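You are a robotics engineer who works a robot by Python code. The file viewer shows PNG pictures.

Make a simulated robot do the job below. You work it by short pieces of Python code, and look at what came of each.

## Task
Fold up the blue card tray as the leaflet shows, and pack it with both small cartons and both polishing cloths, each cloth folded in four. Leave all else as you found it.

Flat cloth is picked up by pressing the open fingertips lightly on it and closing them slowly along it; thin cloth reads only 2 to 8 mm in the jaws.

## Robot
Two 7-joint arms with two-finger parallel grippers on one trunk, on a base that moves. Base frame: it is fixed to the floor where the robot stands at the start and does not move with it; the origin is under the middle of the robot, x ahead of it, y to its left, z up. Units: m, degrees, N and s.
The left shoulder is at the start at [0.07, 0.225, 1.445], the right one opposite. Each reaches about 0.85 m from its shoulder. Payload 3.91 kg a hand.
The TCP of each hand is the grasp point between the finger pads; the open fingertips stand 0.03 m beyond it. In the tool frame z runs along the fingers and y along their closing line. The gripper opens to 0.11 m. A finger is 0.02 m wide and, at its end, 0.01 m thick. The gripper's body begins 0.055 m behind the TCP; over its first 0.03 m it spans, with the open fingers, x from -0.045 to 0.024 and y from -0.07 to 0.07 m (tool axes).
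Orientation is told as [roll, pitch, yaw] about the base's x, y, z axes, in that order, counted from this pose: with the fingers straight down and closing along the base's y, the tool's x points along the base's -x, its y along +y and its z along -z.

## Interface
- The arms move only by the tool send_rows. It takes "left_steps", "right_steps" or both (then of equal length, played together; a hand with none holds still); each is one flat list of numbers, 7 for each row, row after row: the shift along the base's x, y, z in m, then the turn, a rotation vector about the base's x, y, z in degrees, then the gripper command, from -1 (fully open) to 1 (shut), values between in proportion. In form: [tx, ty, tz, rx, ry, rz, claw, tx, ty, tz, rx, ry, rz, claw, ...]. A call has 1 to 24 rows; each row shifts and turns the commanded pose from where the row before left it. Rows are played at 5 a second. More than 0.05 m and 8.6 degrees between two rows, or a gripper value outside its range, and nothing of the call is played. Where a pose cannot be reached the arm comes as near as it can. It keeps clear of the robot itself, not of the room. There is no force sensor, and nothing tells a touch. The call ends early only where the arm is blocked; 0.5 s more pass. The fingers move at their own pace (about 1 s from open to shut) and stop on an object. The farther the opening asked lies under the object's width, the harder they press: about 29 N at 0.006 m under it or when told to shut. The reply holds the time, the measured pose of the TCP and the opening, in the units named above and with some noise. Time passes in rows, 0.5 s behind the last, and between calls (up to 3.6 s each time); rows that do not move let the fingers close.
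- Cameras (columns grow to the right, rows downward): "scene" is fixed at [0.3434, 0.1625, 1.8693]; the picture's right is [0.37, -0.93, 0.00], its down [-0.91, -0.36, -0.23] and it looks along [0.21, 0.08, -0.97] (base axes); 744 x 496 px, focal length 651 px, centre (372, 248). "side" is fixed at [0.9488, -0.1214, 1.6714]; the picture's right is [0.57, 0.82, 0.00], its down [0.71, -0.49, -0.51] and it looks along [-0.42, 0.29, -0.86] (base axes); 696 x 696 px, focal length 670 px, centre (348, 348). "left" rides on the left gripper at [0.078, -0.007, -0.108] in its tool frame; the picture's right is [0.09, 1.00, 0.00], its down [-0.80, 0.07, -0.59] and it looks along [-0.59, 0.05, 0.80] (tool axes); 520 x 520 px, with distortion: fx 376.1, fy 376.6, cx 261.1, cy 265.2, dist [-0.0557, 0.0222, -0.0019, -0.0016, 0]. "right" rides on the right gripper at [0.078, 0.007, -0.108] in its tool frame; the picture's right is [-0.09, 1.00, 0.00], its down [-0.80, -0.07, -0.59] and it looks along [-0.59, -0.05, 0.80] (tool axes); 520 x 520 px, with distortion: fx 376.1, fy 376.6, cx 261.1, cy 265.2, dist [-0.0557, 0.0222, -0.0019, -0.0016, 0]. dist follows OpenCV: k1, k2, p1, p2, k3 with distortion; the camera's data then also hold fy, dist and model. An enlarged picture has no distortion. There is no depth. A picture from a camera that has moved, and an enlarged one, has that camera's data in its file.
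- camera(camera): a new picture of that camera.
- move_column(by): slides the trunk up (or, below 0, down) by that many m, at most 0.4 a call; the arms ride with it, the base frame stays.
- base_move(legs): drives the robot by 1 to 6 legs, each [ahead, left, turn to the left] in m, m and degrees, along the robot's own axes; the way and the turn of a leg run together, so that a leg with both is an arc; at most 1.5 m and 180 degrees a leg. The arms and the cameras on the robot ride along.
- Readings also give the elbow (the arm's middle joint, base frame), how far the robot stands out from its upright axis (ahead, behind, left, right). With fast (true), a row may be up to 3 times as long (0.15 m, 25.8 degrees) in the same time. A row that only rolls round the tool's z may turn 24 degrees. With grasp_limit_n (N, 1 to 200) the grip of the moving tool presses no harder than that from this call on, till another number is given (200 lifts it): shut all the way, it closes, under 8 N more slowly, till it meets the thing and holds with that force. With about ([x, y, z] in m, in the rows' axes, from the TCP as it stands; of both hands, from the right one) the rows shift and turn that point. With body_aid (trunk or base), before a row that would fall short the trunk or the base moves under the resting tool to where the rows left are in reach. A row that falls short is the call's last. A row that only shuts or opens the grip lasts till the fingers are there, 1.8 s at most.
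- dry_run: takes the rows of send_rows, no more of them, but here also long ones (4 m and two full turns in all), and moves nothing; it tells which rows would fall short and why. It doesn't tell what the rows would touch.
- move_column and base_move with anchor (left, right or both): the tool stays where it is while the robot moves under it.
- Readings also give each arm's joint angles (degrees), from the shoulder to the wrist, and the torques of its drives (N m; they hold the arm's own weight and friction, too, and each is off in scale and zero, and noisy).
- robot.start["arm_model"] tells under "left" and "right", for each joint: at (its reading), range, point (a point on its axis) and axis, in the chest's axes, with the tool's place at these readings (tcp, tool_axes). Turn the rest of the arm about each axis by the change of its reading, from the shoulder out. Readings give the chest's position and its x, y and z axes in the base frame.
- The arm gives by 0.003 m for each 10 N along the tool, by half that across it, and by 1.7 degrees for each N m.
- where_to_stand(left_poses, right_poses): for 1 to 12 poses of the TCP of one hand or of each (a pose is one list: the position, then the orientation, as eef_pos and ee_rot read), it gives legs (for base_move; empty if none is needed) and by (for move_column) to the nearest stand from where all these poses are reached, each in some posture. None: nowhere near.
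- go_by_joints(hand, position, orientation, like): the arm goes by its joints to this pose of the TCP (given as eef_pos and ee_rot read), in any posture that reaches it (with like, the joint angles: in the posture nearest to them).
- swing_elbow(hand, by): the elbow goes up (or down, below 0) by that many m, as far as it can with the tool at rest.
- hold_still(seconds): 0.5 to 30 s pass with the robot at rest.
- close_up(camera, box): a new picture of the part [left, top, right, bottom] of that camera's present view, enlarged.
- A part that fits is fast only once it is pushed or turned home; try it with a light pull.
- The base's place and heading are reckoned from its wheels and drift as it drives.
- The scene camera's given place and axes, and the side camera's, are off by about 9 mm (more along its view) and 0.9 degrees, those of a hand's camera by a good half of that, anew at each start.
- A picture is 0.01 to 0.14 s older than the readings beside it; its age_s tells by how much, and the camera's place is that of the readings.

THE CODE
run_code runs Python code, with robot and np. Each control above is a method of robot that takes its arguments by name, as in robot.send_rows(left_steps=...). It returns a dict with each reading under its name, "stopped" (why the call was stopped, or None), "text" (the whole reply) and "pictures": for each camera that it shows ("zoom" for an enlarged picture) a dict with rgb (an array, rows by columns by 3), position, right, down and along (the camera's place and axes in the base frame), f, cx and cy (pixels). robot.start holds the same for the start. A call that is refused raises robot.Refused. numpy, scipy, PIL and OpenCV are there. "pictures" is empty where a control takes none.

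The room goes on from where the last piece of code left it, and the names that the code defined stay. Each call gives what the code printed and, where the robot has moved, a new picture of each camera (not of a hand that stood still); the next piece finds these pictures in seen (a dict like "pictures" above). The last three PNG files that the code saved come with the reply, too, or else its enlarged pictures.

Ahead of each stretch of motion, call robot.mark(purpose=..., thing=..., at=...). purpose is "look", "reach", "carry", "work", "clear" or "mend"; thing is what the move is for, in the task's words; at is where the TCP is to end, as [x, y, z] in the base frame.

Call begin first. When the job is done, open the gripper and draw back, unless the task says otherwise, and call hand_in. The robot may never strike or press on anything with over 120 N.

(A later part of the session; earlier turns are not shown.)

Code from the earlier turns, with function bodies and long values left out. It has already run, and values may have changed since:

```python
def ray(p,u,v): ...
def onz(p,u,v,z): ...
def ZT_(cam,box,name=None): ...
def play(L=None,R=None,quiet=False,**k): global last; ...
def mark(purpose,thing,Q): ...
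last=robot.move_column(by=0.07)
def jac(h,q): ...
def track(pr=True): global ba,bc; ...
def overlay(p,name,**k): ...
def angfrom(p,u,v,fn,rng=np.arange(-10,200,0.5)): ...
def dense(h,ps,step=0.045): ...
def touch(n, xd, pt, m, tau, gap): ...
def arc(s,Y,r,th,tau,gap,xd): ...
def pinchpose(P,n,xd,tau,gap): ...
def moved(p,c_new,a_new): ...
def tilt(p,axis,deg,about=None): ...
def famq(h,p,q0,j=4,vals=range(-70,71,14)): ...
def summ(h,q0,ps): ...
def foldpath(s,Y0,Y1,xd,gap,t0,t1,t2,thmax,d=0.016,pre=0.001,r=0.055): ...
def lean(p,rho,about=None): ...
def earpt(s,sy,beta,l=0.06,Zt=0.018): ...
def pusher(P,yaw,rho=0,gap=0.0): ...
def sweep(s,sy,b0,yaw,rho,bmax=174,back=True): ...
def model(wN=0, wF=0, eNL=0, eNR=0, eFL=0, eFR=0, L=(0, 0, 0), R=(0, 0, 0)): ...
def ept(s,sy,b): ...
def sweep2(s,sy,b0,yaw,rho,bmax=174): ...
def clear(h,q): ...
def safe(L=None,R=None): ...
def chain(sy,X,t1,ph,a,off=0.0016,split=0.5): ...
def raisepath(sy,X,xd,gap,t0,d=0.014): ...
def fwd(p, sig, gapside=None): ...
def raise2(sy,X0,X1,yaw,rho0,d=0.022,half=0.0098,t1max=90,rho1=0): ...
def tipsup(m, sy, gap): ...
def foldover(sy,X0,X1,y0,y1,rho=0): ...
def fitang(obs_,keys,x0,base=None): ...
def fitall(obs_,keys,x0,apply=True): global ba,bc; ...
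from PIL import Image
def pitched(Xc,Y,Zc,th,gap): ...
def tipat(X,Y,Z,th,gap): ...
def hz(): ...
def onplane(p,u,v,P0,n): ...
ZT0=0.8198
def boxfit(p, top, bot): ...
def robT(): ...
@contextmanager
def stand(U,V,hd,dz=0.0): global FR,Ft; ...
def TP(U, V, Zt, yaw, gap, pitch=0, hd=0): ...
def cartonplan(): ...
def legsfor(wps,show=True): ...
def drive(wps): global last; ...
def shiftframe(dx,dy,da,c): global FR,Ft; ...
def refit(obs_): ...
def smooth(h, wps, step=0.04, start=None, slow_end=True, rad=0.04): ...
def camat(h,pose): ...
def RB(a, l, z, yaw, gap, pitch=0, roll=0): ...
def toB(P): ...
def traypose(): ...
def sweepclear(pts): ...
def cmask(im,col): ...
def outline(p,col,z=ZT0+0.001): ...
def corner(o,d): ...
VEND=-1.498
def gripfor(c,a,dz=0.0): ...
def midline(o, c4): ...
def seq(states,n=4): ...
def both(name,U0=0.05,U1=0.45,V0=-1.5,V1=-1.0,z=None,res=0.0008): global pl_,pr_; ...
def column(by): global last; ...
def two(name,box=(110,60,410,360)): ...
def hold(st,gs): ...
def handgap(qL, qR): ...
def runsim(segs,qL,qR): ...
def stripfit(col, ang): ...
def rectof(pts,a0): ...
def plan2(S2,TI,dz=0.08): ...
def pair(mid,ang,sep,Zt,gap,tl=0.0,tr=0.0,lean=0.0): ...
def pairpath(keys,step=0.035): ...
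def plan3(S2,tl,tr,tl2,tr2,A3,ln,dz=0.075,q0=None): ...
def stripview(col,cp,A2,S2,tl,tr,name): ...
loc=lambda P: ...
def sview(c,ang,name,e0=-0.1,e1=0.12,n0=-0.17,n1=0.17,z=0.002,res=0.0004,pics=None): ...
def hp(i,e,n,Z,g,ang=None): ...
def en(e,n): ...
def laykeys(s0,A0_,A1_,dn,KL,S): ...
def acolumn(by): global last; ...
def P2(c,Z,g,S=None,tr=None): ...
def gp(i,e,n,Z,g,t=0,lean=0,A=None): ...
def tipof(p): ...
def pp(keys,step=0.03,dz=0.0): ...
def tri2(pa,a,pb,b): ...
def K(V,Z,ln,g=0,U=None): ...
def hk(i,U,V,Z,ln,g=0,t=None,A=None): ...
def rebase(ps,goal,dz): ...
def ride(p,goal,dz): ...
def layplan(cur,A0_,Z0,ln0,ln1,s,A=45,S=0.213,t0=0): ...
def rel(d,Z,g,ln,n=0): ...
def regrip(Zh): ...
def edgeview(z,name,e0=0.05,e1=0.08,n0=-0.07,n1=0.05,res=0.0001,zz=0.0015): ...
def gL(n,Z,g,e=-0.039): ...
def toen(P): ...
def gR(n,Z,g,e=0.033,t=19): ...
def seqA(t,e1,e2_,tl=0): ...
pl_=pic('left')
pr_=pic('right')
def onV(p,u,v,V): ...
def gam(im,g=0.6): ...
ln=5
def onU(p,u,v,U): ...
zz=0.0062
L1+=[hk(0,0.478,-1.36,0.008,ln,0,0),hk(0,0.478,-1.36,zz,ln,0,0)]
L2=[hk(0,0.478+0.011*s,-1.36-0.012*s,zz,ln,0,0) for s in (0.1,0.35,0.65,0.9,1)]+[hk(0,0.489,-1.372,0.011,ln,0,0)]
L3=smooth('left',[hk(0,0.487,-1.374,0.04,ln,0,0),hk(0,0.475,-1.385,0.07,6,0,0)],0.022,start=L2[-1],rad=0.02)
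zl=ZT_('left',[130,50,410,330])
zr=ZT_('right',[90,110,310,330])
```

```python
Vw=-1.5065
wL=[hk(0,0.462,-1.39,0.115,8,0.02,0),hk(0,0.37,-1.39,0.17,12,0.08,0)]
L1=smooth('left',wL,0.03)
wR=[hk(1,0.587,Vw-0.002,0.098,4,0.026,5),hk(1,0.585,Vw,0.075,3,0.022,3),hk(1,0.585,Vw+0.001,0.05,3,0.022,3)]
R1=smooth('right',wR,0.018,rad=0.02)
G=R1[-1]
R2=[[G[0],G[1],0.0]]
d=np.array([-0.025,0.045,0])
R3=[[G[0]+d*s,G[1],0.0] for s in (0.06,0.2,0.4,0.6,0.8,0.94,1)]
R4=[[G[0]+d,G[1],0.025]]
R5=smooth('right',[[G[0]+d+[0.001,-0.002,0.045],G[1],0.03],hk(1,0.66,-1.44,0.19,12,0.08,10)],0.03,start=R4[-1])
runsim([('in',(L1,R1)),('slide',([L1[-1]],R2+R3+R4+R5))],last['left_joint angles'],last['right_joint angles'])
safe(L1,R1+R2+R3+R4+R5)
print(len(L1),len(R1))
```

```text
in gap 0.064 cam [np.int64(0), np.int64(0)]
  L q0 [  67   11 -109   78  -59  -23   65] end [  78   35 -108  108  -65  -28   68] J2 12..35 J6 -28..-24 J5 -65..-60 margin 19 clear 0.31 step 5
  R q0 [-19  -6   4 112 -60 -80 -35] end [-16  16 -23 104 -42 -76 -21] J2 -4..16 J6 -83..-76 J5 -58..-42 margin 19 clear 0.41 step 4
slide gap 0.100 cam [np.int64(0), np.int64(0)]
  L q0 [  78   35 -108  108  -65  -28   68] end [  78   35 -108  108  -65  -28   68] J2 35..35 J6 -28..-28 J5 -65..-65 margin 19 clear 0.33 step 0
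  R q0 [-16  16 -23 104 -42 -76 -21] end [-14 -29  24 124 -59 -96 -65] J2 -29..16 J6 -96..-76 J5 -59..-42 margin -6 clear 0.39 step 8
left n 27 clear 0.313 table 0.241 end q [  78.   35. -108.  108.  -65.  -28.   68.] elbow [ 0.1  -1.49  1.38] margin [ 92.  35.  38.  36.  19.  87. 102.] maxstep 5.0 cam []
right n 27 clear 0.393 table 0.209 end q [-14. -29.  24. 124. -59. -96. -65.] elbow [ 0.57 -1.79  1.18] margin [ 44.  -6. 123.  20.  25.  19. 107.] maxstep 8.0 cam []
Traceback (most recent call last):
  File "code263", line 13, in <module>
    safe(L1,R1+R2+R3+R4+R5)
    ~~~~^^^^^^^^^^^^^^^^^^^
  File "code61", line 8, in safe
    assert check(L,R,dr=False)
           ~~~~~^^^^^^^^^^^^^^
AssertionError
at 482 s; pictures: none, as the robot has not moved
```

```python
safe(L1,R1+R2+R3+R4)
mark('reach','blue card tray: its near wall, to slide it fully onto the table',G[0])
play(L1,R1)
both('a.png',0.40,0.74,-1.56,-1.28,z=ZT0+0.070,res=0.0006)
```

```text
left n 18 clear 0.313 table 0.241 end q [  78.   35. -108.  108.  -65.  -28.   68.] elbow [ 0.1  -1.49  1.38] margin [ 92.  35.  38.  36.  19.  87. 102.] maxstep 5.0 cam []
right n 18 clear 0.393 table 0.209 end q [ -7.  10. -24.  96. -42. -79. -23.] elbow [ 0.76 -1.76  1.14] margin [ 44.  19. 123.  31.  26.  32. 138.] maxstep 4.0 cam []
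t 484.0
left pos [ 0.3693 -1.3958  1.0189] err mm [-0.6  0.4 -0.2] rot err [-0.1 -0.5  0. ] gap 0.08 q [77.4, 35.8, -107.3, 108.7, -64.4, -28.5, 68.2] tq [14.05, 0.08, 7.47, 1.63, 0.08, -0.16, 0.06] elbow [ 0.097 -1.497  1.378]
right pos [ 0.5852 -1.5071  0.9009] err mm [-1.3 -0.   1.2] rot err [ 0.3  0.3 -0.1] gap 0.0222 q [-16.1, 16.7, -23.3, 105.1, -40.6, -75.4, -21.1] tq [2.38, -0.23, 1.22, 7.3, -0.04, 0.1, 0.14] elbow [ 0.787 -1.802  1.156]
at 484 s; pictures: scene, right, left, side, a.png
```

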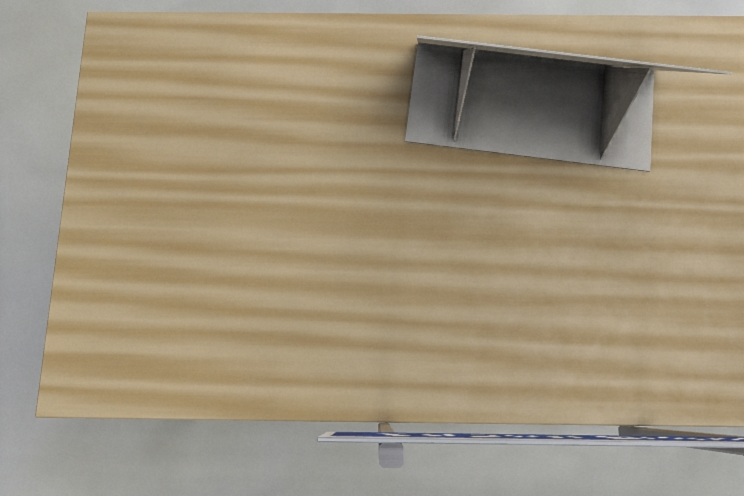

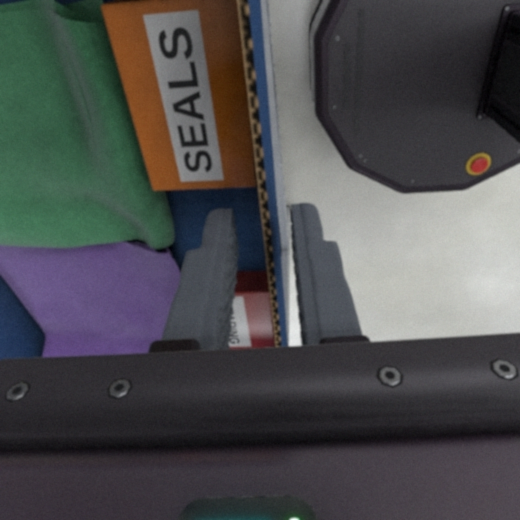

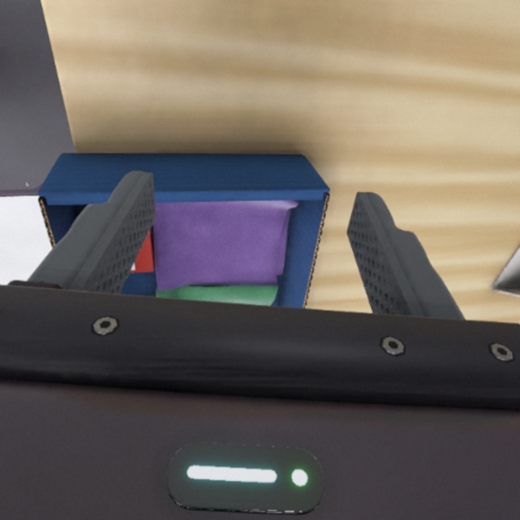

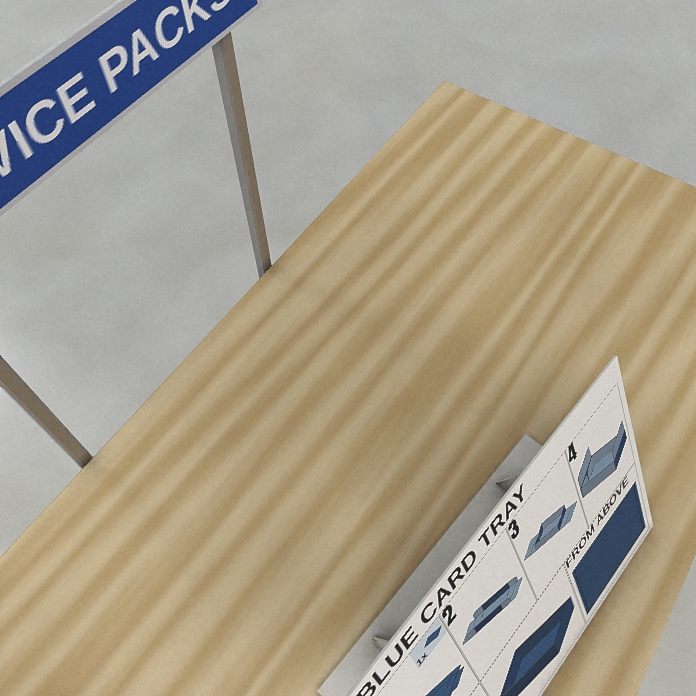

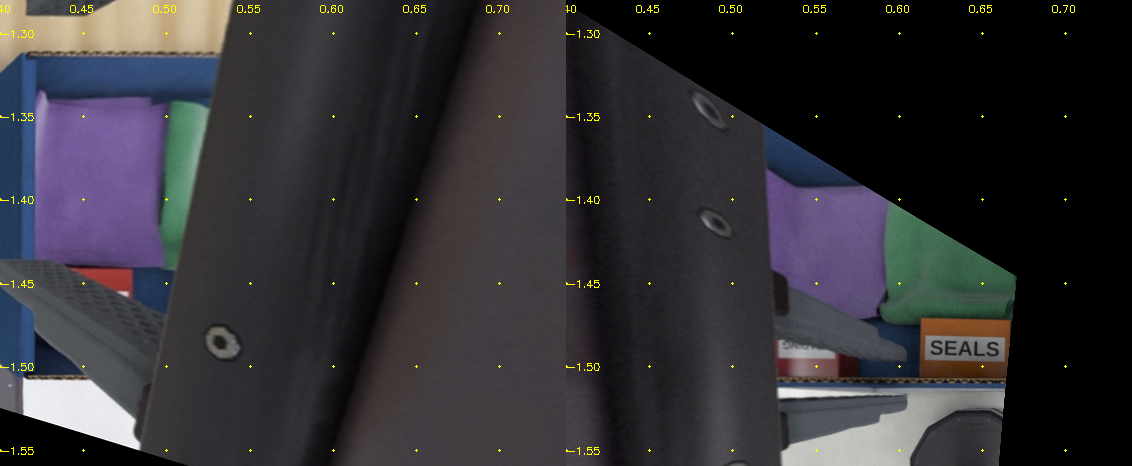

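```python
mark('work','blue card tray: slide it fully onto the table',G[0]+d)
play(None,R2,quiet=True,grasp_limit_n=12)
print(last['right_finger_gap'])
play(None,R3)
both('a.png',0.35,0.74,-1.53,-1.22,z=ZT0+0.070,res=0.0007)
```

```text
0.002
t 487.0
left pos [ 0.3689 -1.3959  1.0193] err mm [-1.   0.4  0.2] rot err [-0.1 -0.6  0. ] gap 0.08 q [77.5, 35.8, -107.2, 108.7, -64.4, -28.5, 68.2] tq [14.12, 0.96, 7.57, 2.24, 0.16, -0.16, 0.02] elbow [ 0.097 -1.497  1.378]
right pos [ 0.5589 -1.4626  0.9011] err mm [-2.6 -0.5  1.4] rot err [-0.1  0.1 -0.4] gap 0.0023 q [-8.0, 10.2, -23.6, 97.0, -41.1, -78.6, -22.6] tq [4.42, -1.83, 1.03, 7.06, 0.05, 0.38, 0.16] elbow [ 0.754 -1.763  1.143]
at 487 s; pictures: scene, right, side, a.png
```

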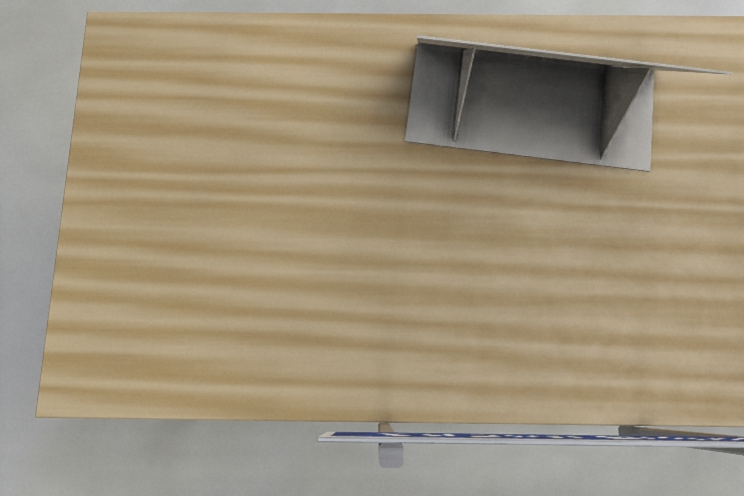

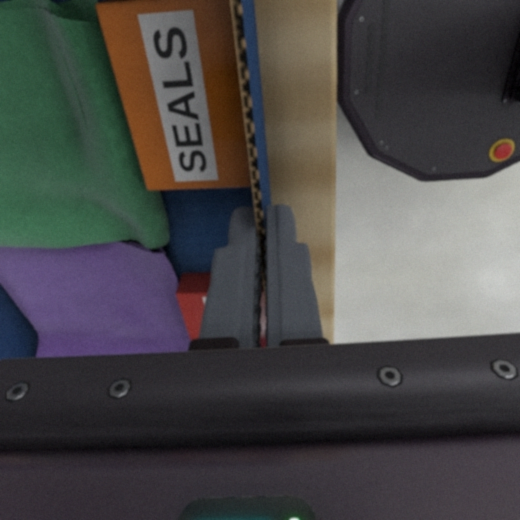

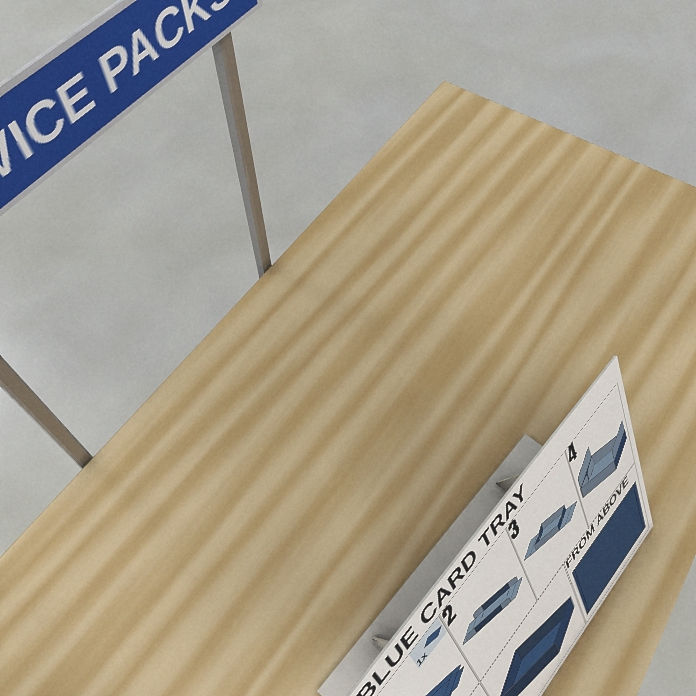

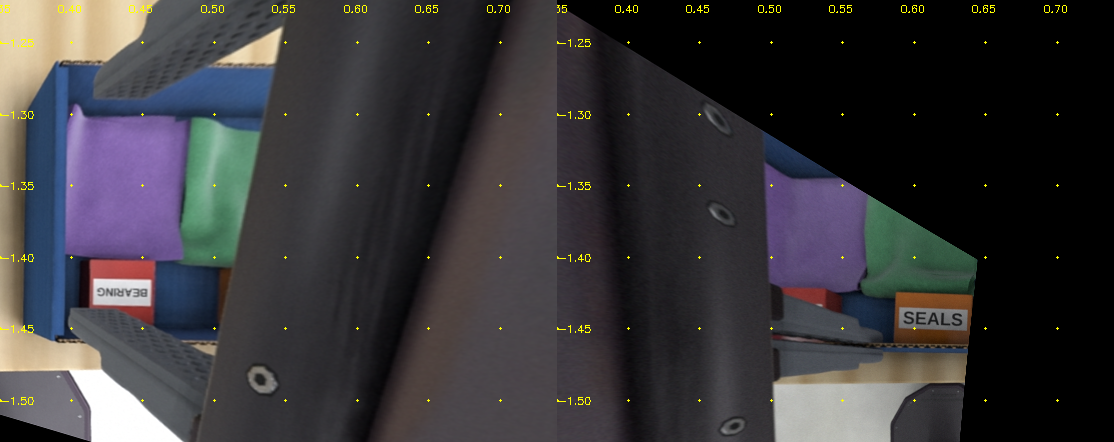

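```python
for fin in [(0.66,-1.36,0.19,18,0),(0.68,-1.36,0.19,22,0),(0.66,-1.34,0.20,24,-5),(0.70,-1.35,0.20,22,5)]:
    R5=smooth('right',[[G[0]+d+[0.001,-0.001,0.04],G[1],0.03],hk(1,fin[0],fin[1],fin[2],fin[3],0.11,fin[4])],0.035,start=R4[-1])
    L5=smooth('left',[hk(0,0.35,-1.36,0.20,16,0.11,0)],0.01)
    print(fin);runsim([('out',(L5,R4+R5))],last['left_joint angles'],last['right_joint angles'])
```

```text
(0.66, -1.36, 0.19, 18, 0)
out gap 0.106 cam [np.int64(0), np.int64(0)]
  L q0 [  78   36 -107  109  -64  -28   68] end [  81   40 -106  110  -65  -28   65] J2 36..40 J6 -28..-28 J5 -65..-65 margin 19 clear 0.31 step 1
  R q0 [ -8  10 -24  97 -41 -79 -23] end [ -6   0   2 113 -53 -89 -37] J2 0..10 J6 -89..-78 J5 -53..-41 margin 23 clear 0.35 step 4
(0.68, -1.36, 0.19, 22, 0)
out gap 0.106 cam [np.int64(0), np.int64(0)]
  L q0 [  78   36 -107  109  -64  -28   68] end [  81   40 -106  110  -65  -28   65] J2 36..40 J6 -28..-28 J5 -65..-65 margin 19 clear 0.31 step 1
  R q0 [ -8  10 -24  97 -41 -79 -23] end [ -8   7   2 116 -53 -82 -34] J2 4..10 J6 -86..-78 J5 -53..-41 margin 27 clear 0.36 step 4
(0.66, -1.34, 0.2, 24, -5)
out gap 0.106 cam [np.int64(0), np.int64(0)]
  L q0 [  78   36 -107  109  -64  -28   68] end [  81   40 -106  110  -65  -28   65] J2 36..40 J6 -28..-28 J5 -65..-65 margin 19 clear 0.31 step 1
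  R q0 [ -8  10 -24  97 -41 -79 -23] end [ -2  16 -12 114 -46 -85 -25] J2 4..16 J6 -87..-78 J5 -47..-41 margin 27 clear 0.33 step 4
(0.7, -1.35, 0.2, 22, 5)
out gap 0.103 cam [np.int64(0), np.int64(0)]
  L q0 [  78   36 -107  109  -64  -28   68] end [  81   40 -106  110  -65  -28   65] J2 36..40 J6 -28..-28 J5 -65..-65 margin 19 clear 0.31 step 1
  R q0 [ -8  10 -24  97 -41 -79 -23] end [ -5 -10  19 114 -62 -85 -49] J2 -10..10 J6 -86..-78 J5 -62..-41 margin 13 clear 0.37 step 5
at 487 s; pictures: none, as the robot has not moved
```

```python
R5=smooth('right',[[G[0]+d+[0.001,-0.001,0.04],G[1],0.03],hk(1,0.67,-1.36,0.22,21,0.11,0)],0.035,start=R4[-1])
L5=smooth('left',[hk(0,0.34,-1.36,0.22,18,0.11,0)],0.01)
runsim([('out',(L5,R5))],last['left_joint angles'],last['right_joint angles'])
safe(L5,R5)
mark('clear','packed blue card tray',R5[-1][0])
play(None,R4,quiet=True,grasp_limit_n=200)
play(L5,R5)
both('a.png',0.35,0.74,-1.53,-1.22,z=ZT0+0.01,res=0.0007)
```

```text
out gap 0.107 cam [np.int64(0), np.int64(0)]
  L q0 [  78   36 -107  109  -64  -28   68] end [  83   43 -106  114  -66  -29   66] J2 36..43 J6 -29..-29 J5 -66..-65 margin 18 clear 0.32 step 1
  R q0 [ -8  10 -24  97 -41 -79 -23] end [ -7  -4   6 119 -54 -91 -41] J2 -4..8 J6 -91..-82 J5 -54..-44 margin 19 clear 0.36 step 4
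left n 10 clear 0.318 table 0.329 end q [  83.   43. -106.  114.  -66.  -29.   66.] elbow [ 0.07 -1.51  1.41] margin [ 87.  59.  40.  30.  18.  86. 104.] maxstep 1.0 cam []
right n 10 clear 0.357 table 0.225 end q [ -7.  -4.   6. 119. -54. -91. -41.] elbow [ 0.69 -1.76  1.14] margin [ 55.  19. 126.  25.  30.  24. 131.] maxstep 4.0 cam []
t 491.0
left pos [ 0.3389 -1.3688  1.068 ] err mm [-1.   0.4 -0.3] rot err [-0.1 -0.4 -0.1] gap 0.11 q [83.7, 43.0, -106.2, 114.7, -65.5, -29.2, 66.4] tq [14.4, 0.72, 8.1, 1.27, 0.15, -0.19, 0.01] elbow [ 0.066 -1.513  1.408]
right pos [ 0.6689 -1.3708  1.0687] err mm [-0.9 -0.1  0.9] rot err [ 0.1  0.4 -0.3] gap 0.11 q [-7.7, -4.4, 6.3, 120.0, -53.8, -91.1, -42.3] tq [5.87, -0.75, -0.56, 6.96, 0.14, 0.2, 0.14] elbow [ 0.688 -1.761  1.14 ]
at 491 s; pictures: scene, right, left, side, a.png
```

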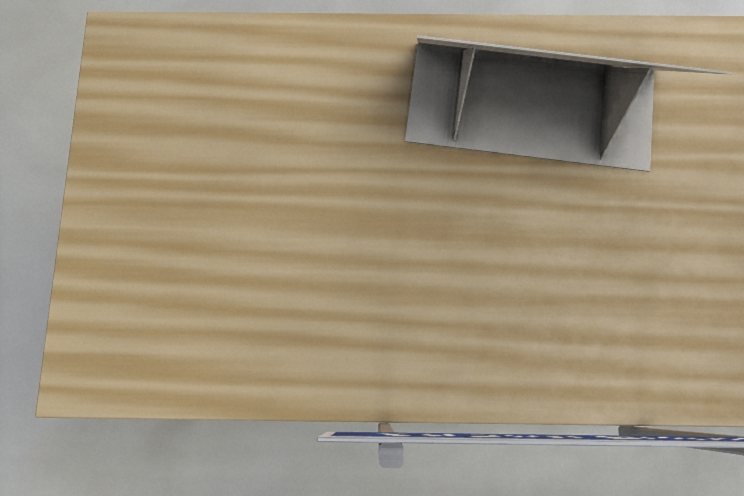

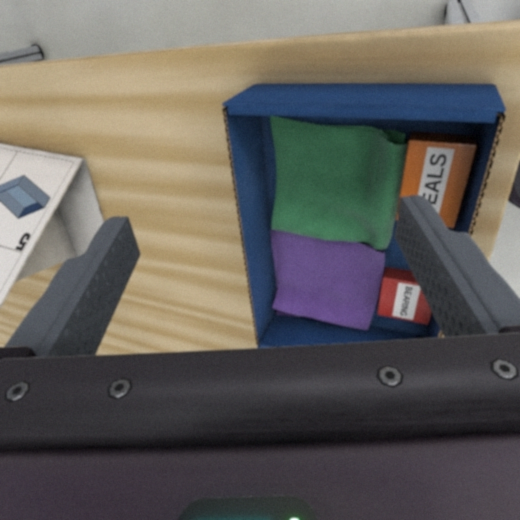

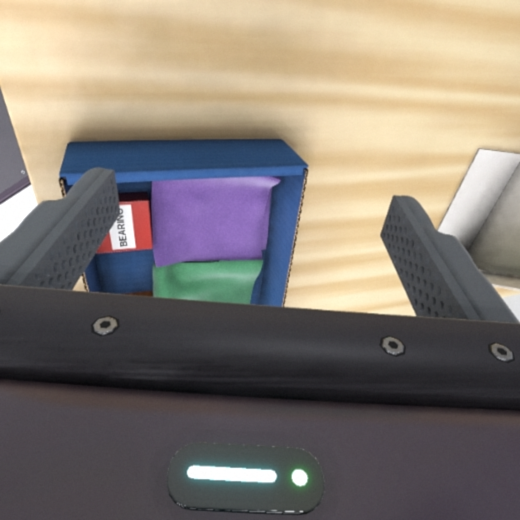

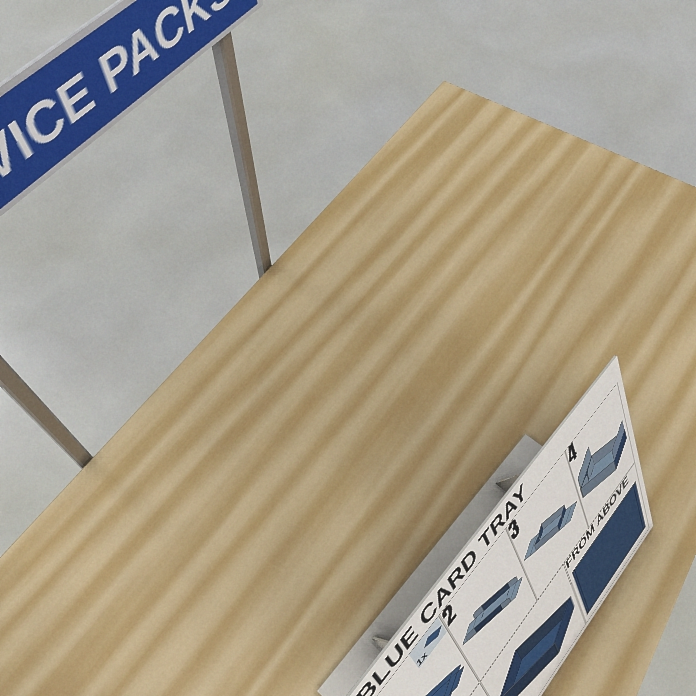

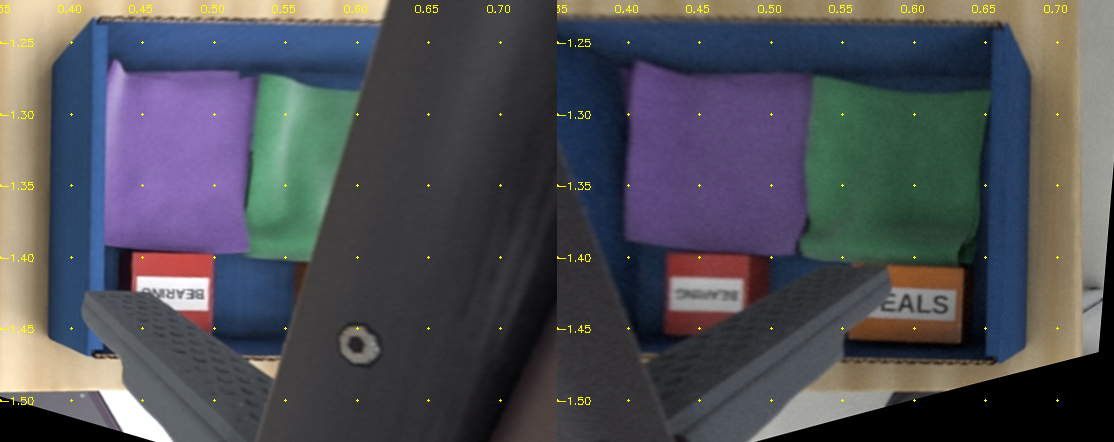

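```python
zr=ZT_('right',[210,65,510,365]);zl=ZT_('left',[50,90,320,360])
Image.fromarray(np.hstack([zl['rgb'],gam(zr['rgb'],0.7)])).save('a.png')
ims=[]
for c in('scene','side'):
    a=robot.start['pictures'][c]['rgb'];b=robot.camera(camera=c)['pictures'][c]['rgb']
    df=np.clip(np.abs(a.astype(int)-b.astype(int))*3,0,255).astype(np.uint8)
    im=np.hstack([a,df]);ims.append(im)
Image.fromarray(ims[0]).save('b.png');Image.fromarray(ims[1]).save('c.png')
```

```text
at 491 s; pictures: a.png, b.png, c.png
```

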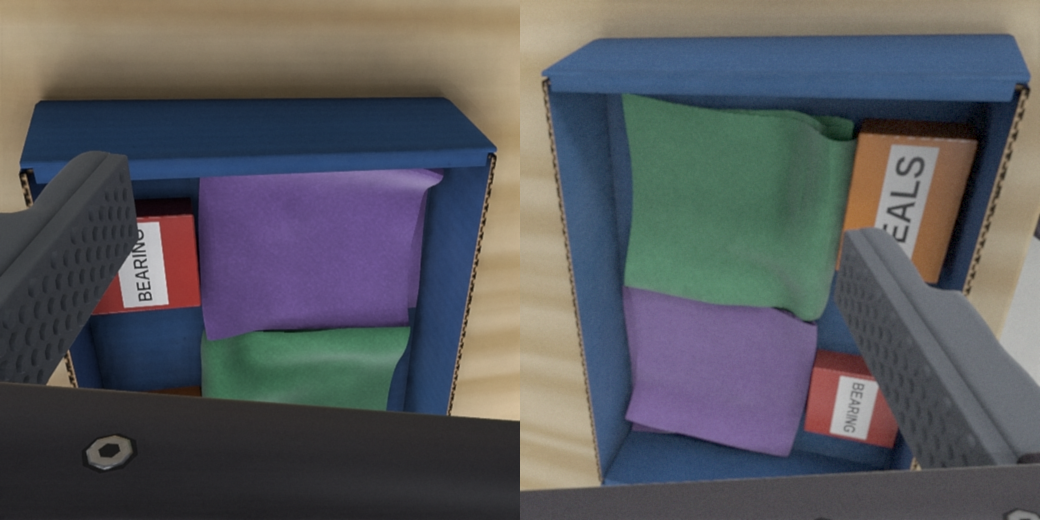

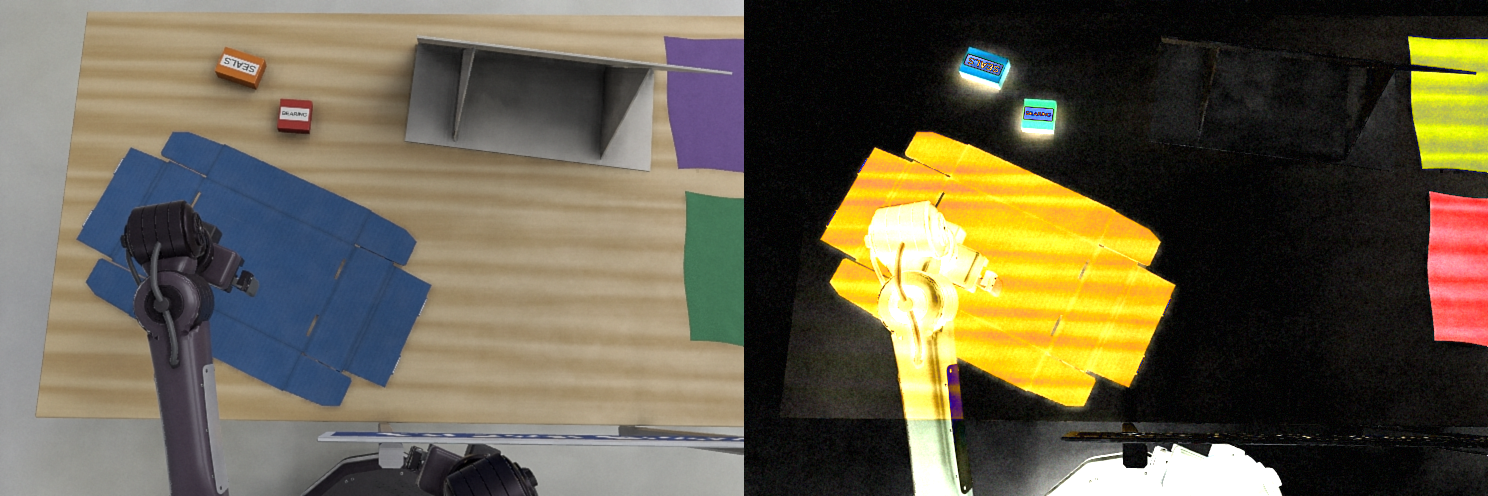

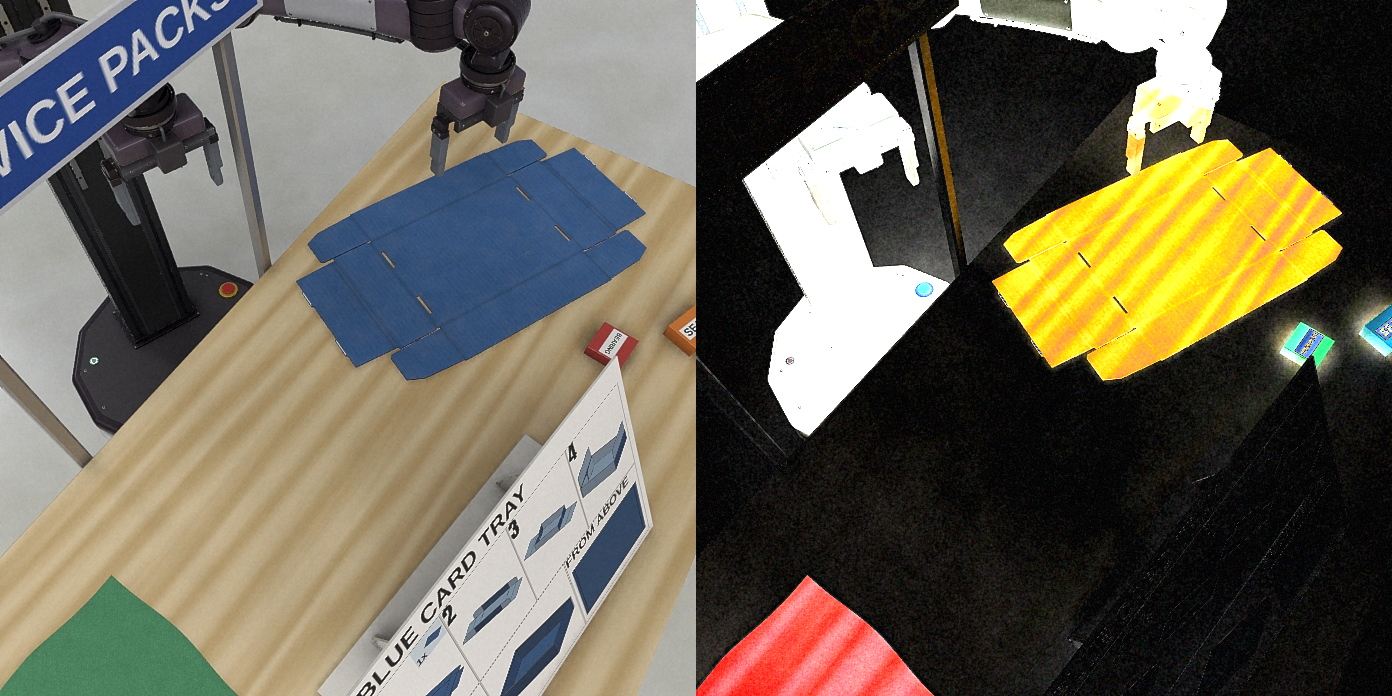

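Request:
hand_in()

```text
Handed in.
```

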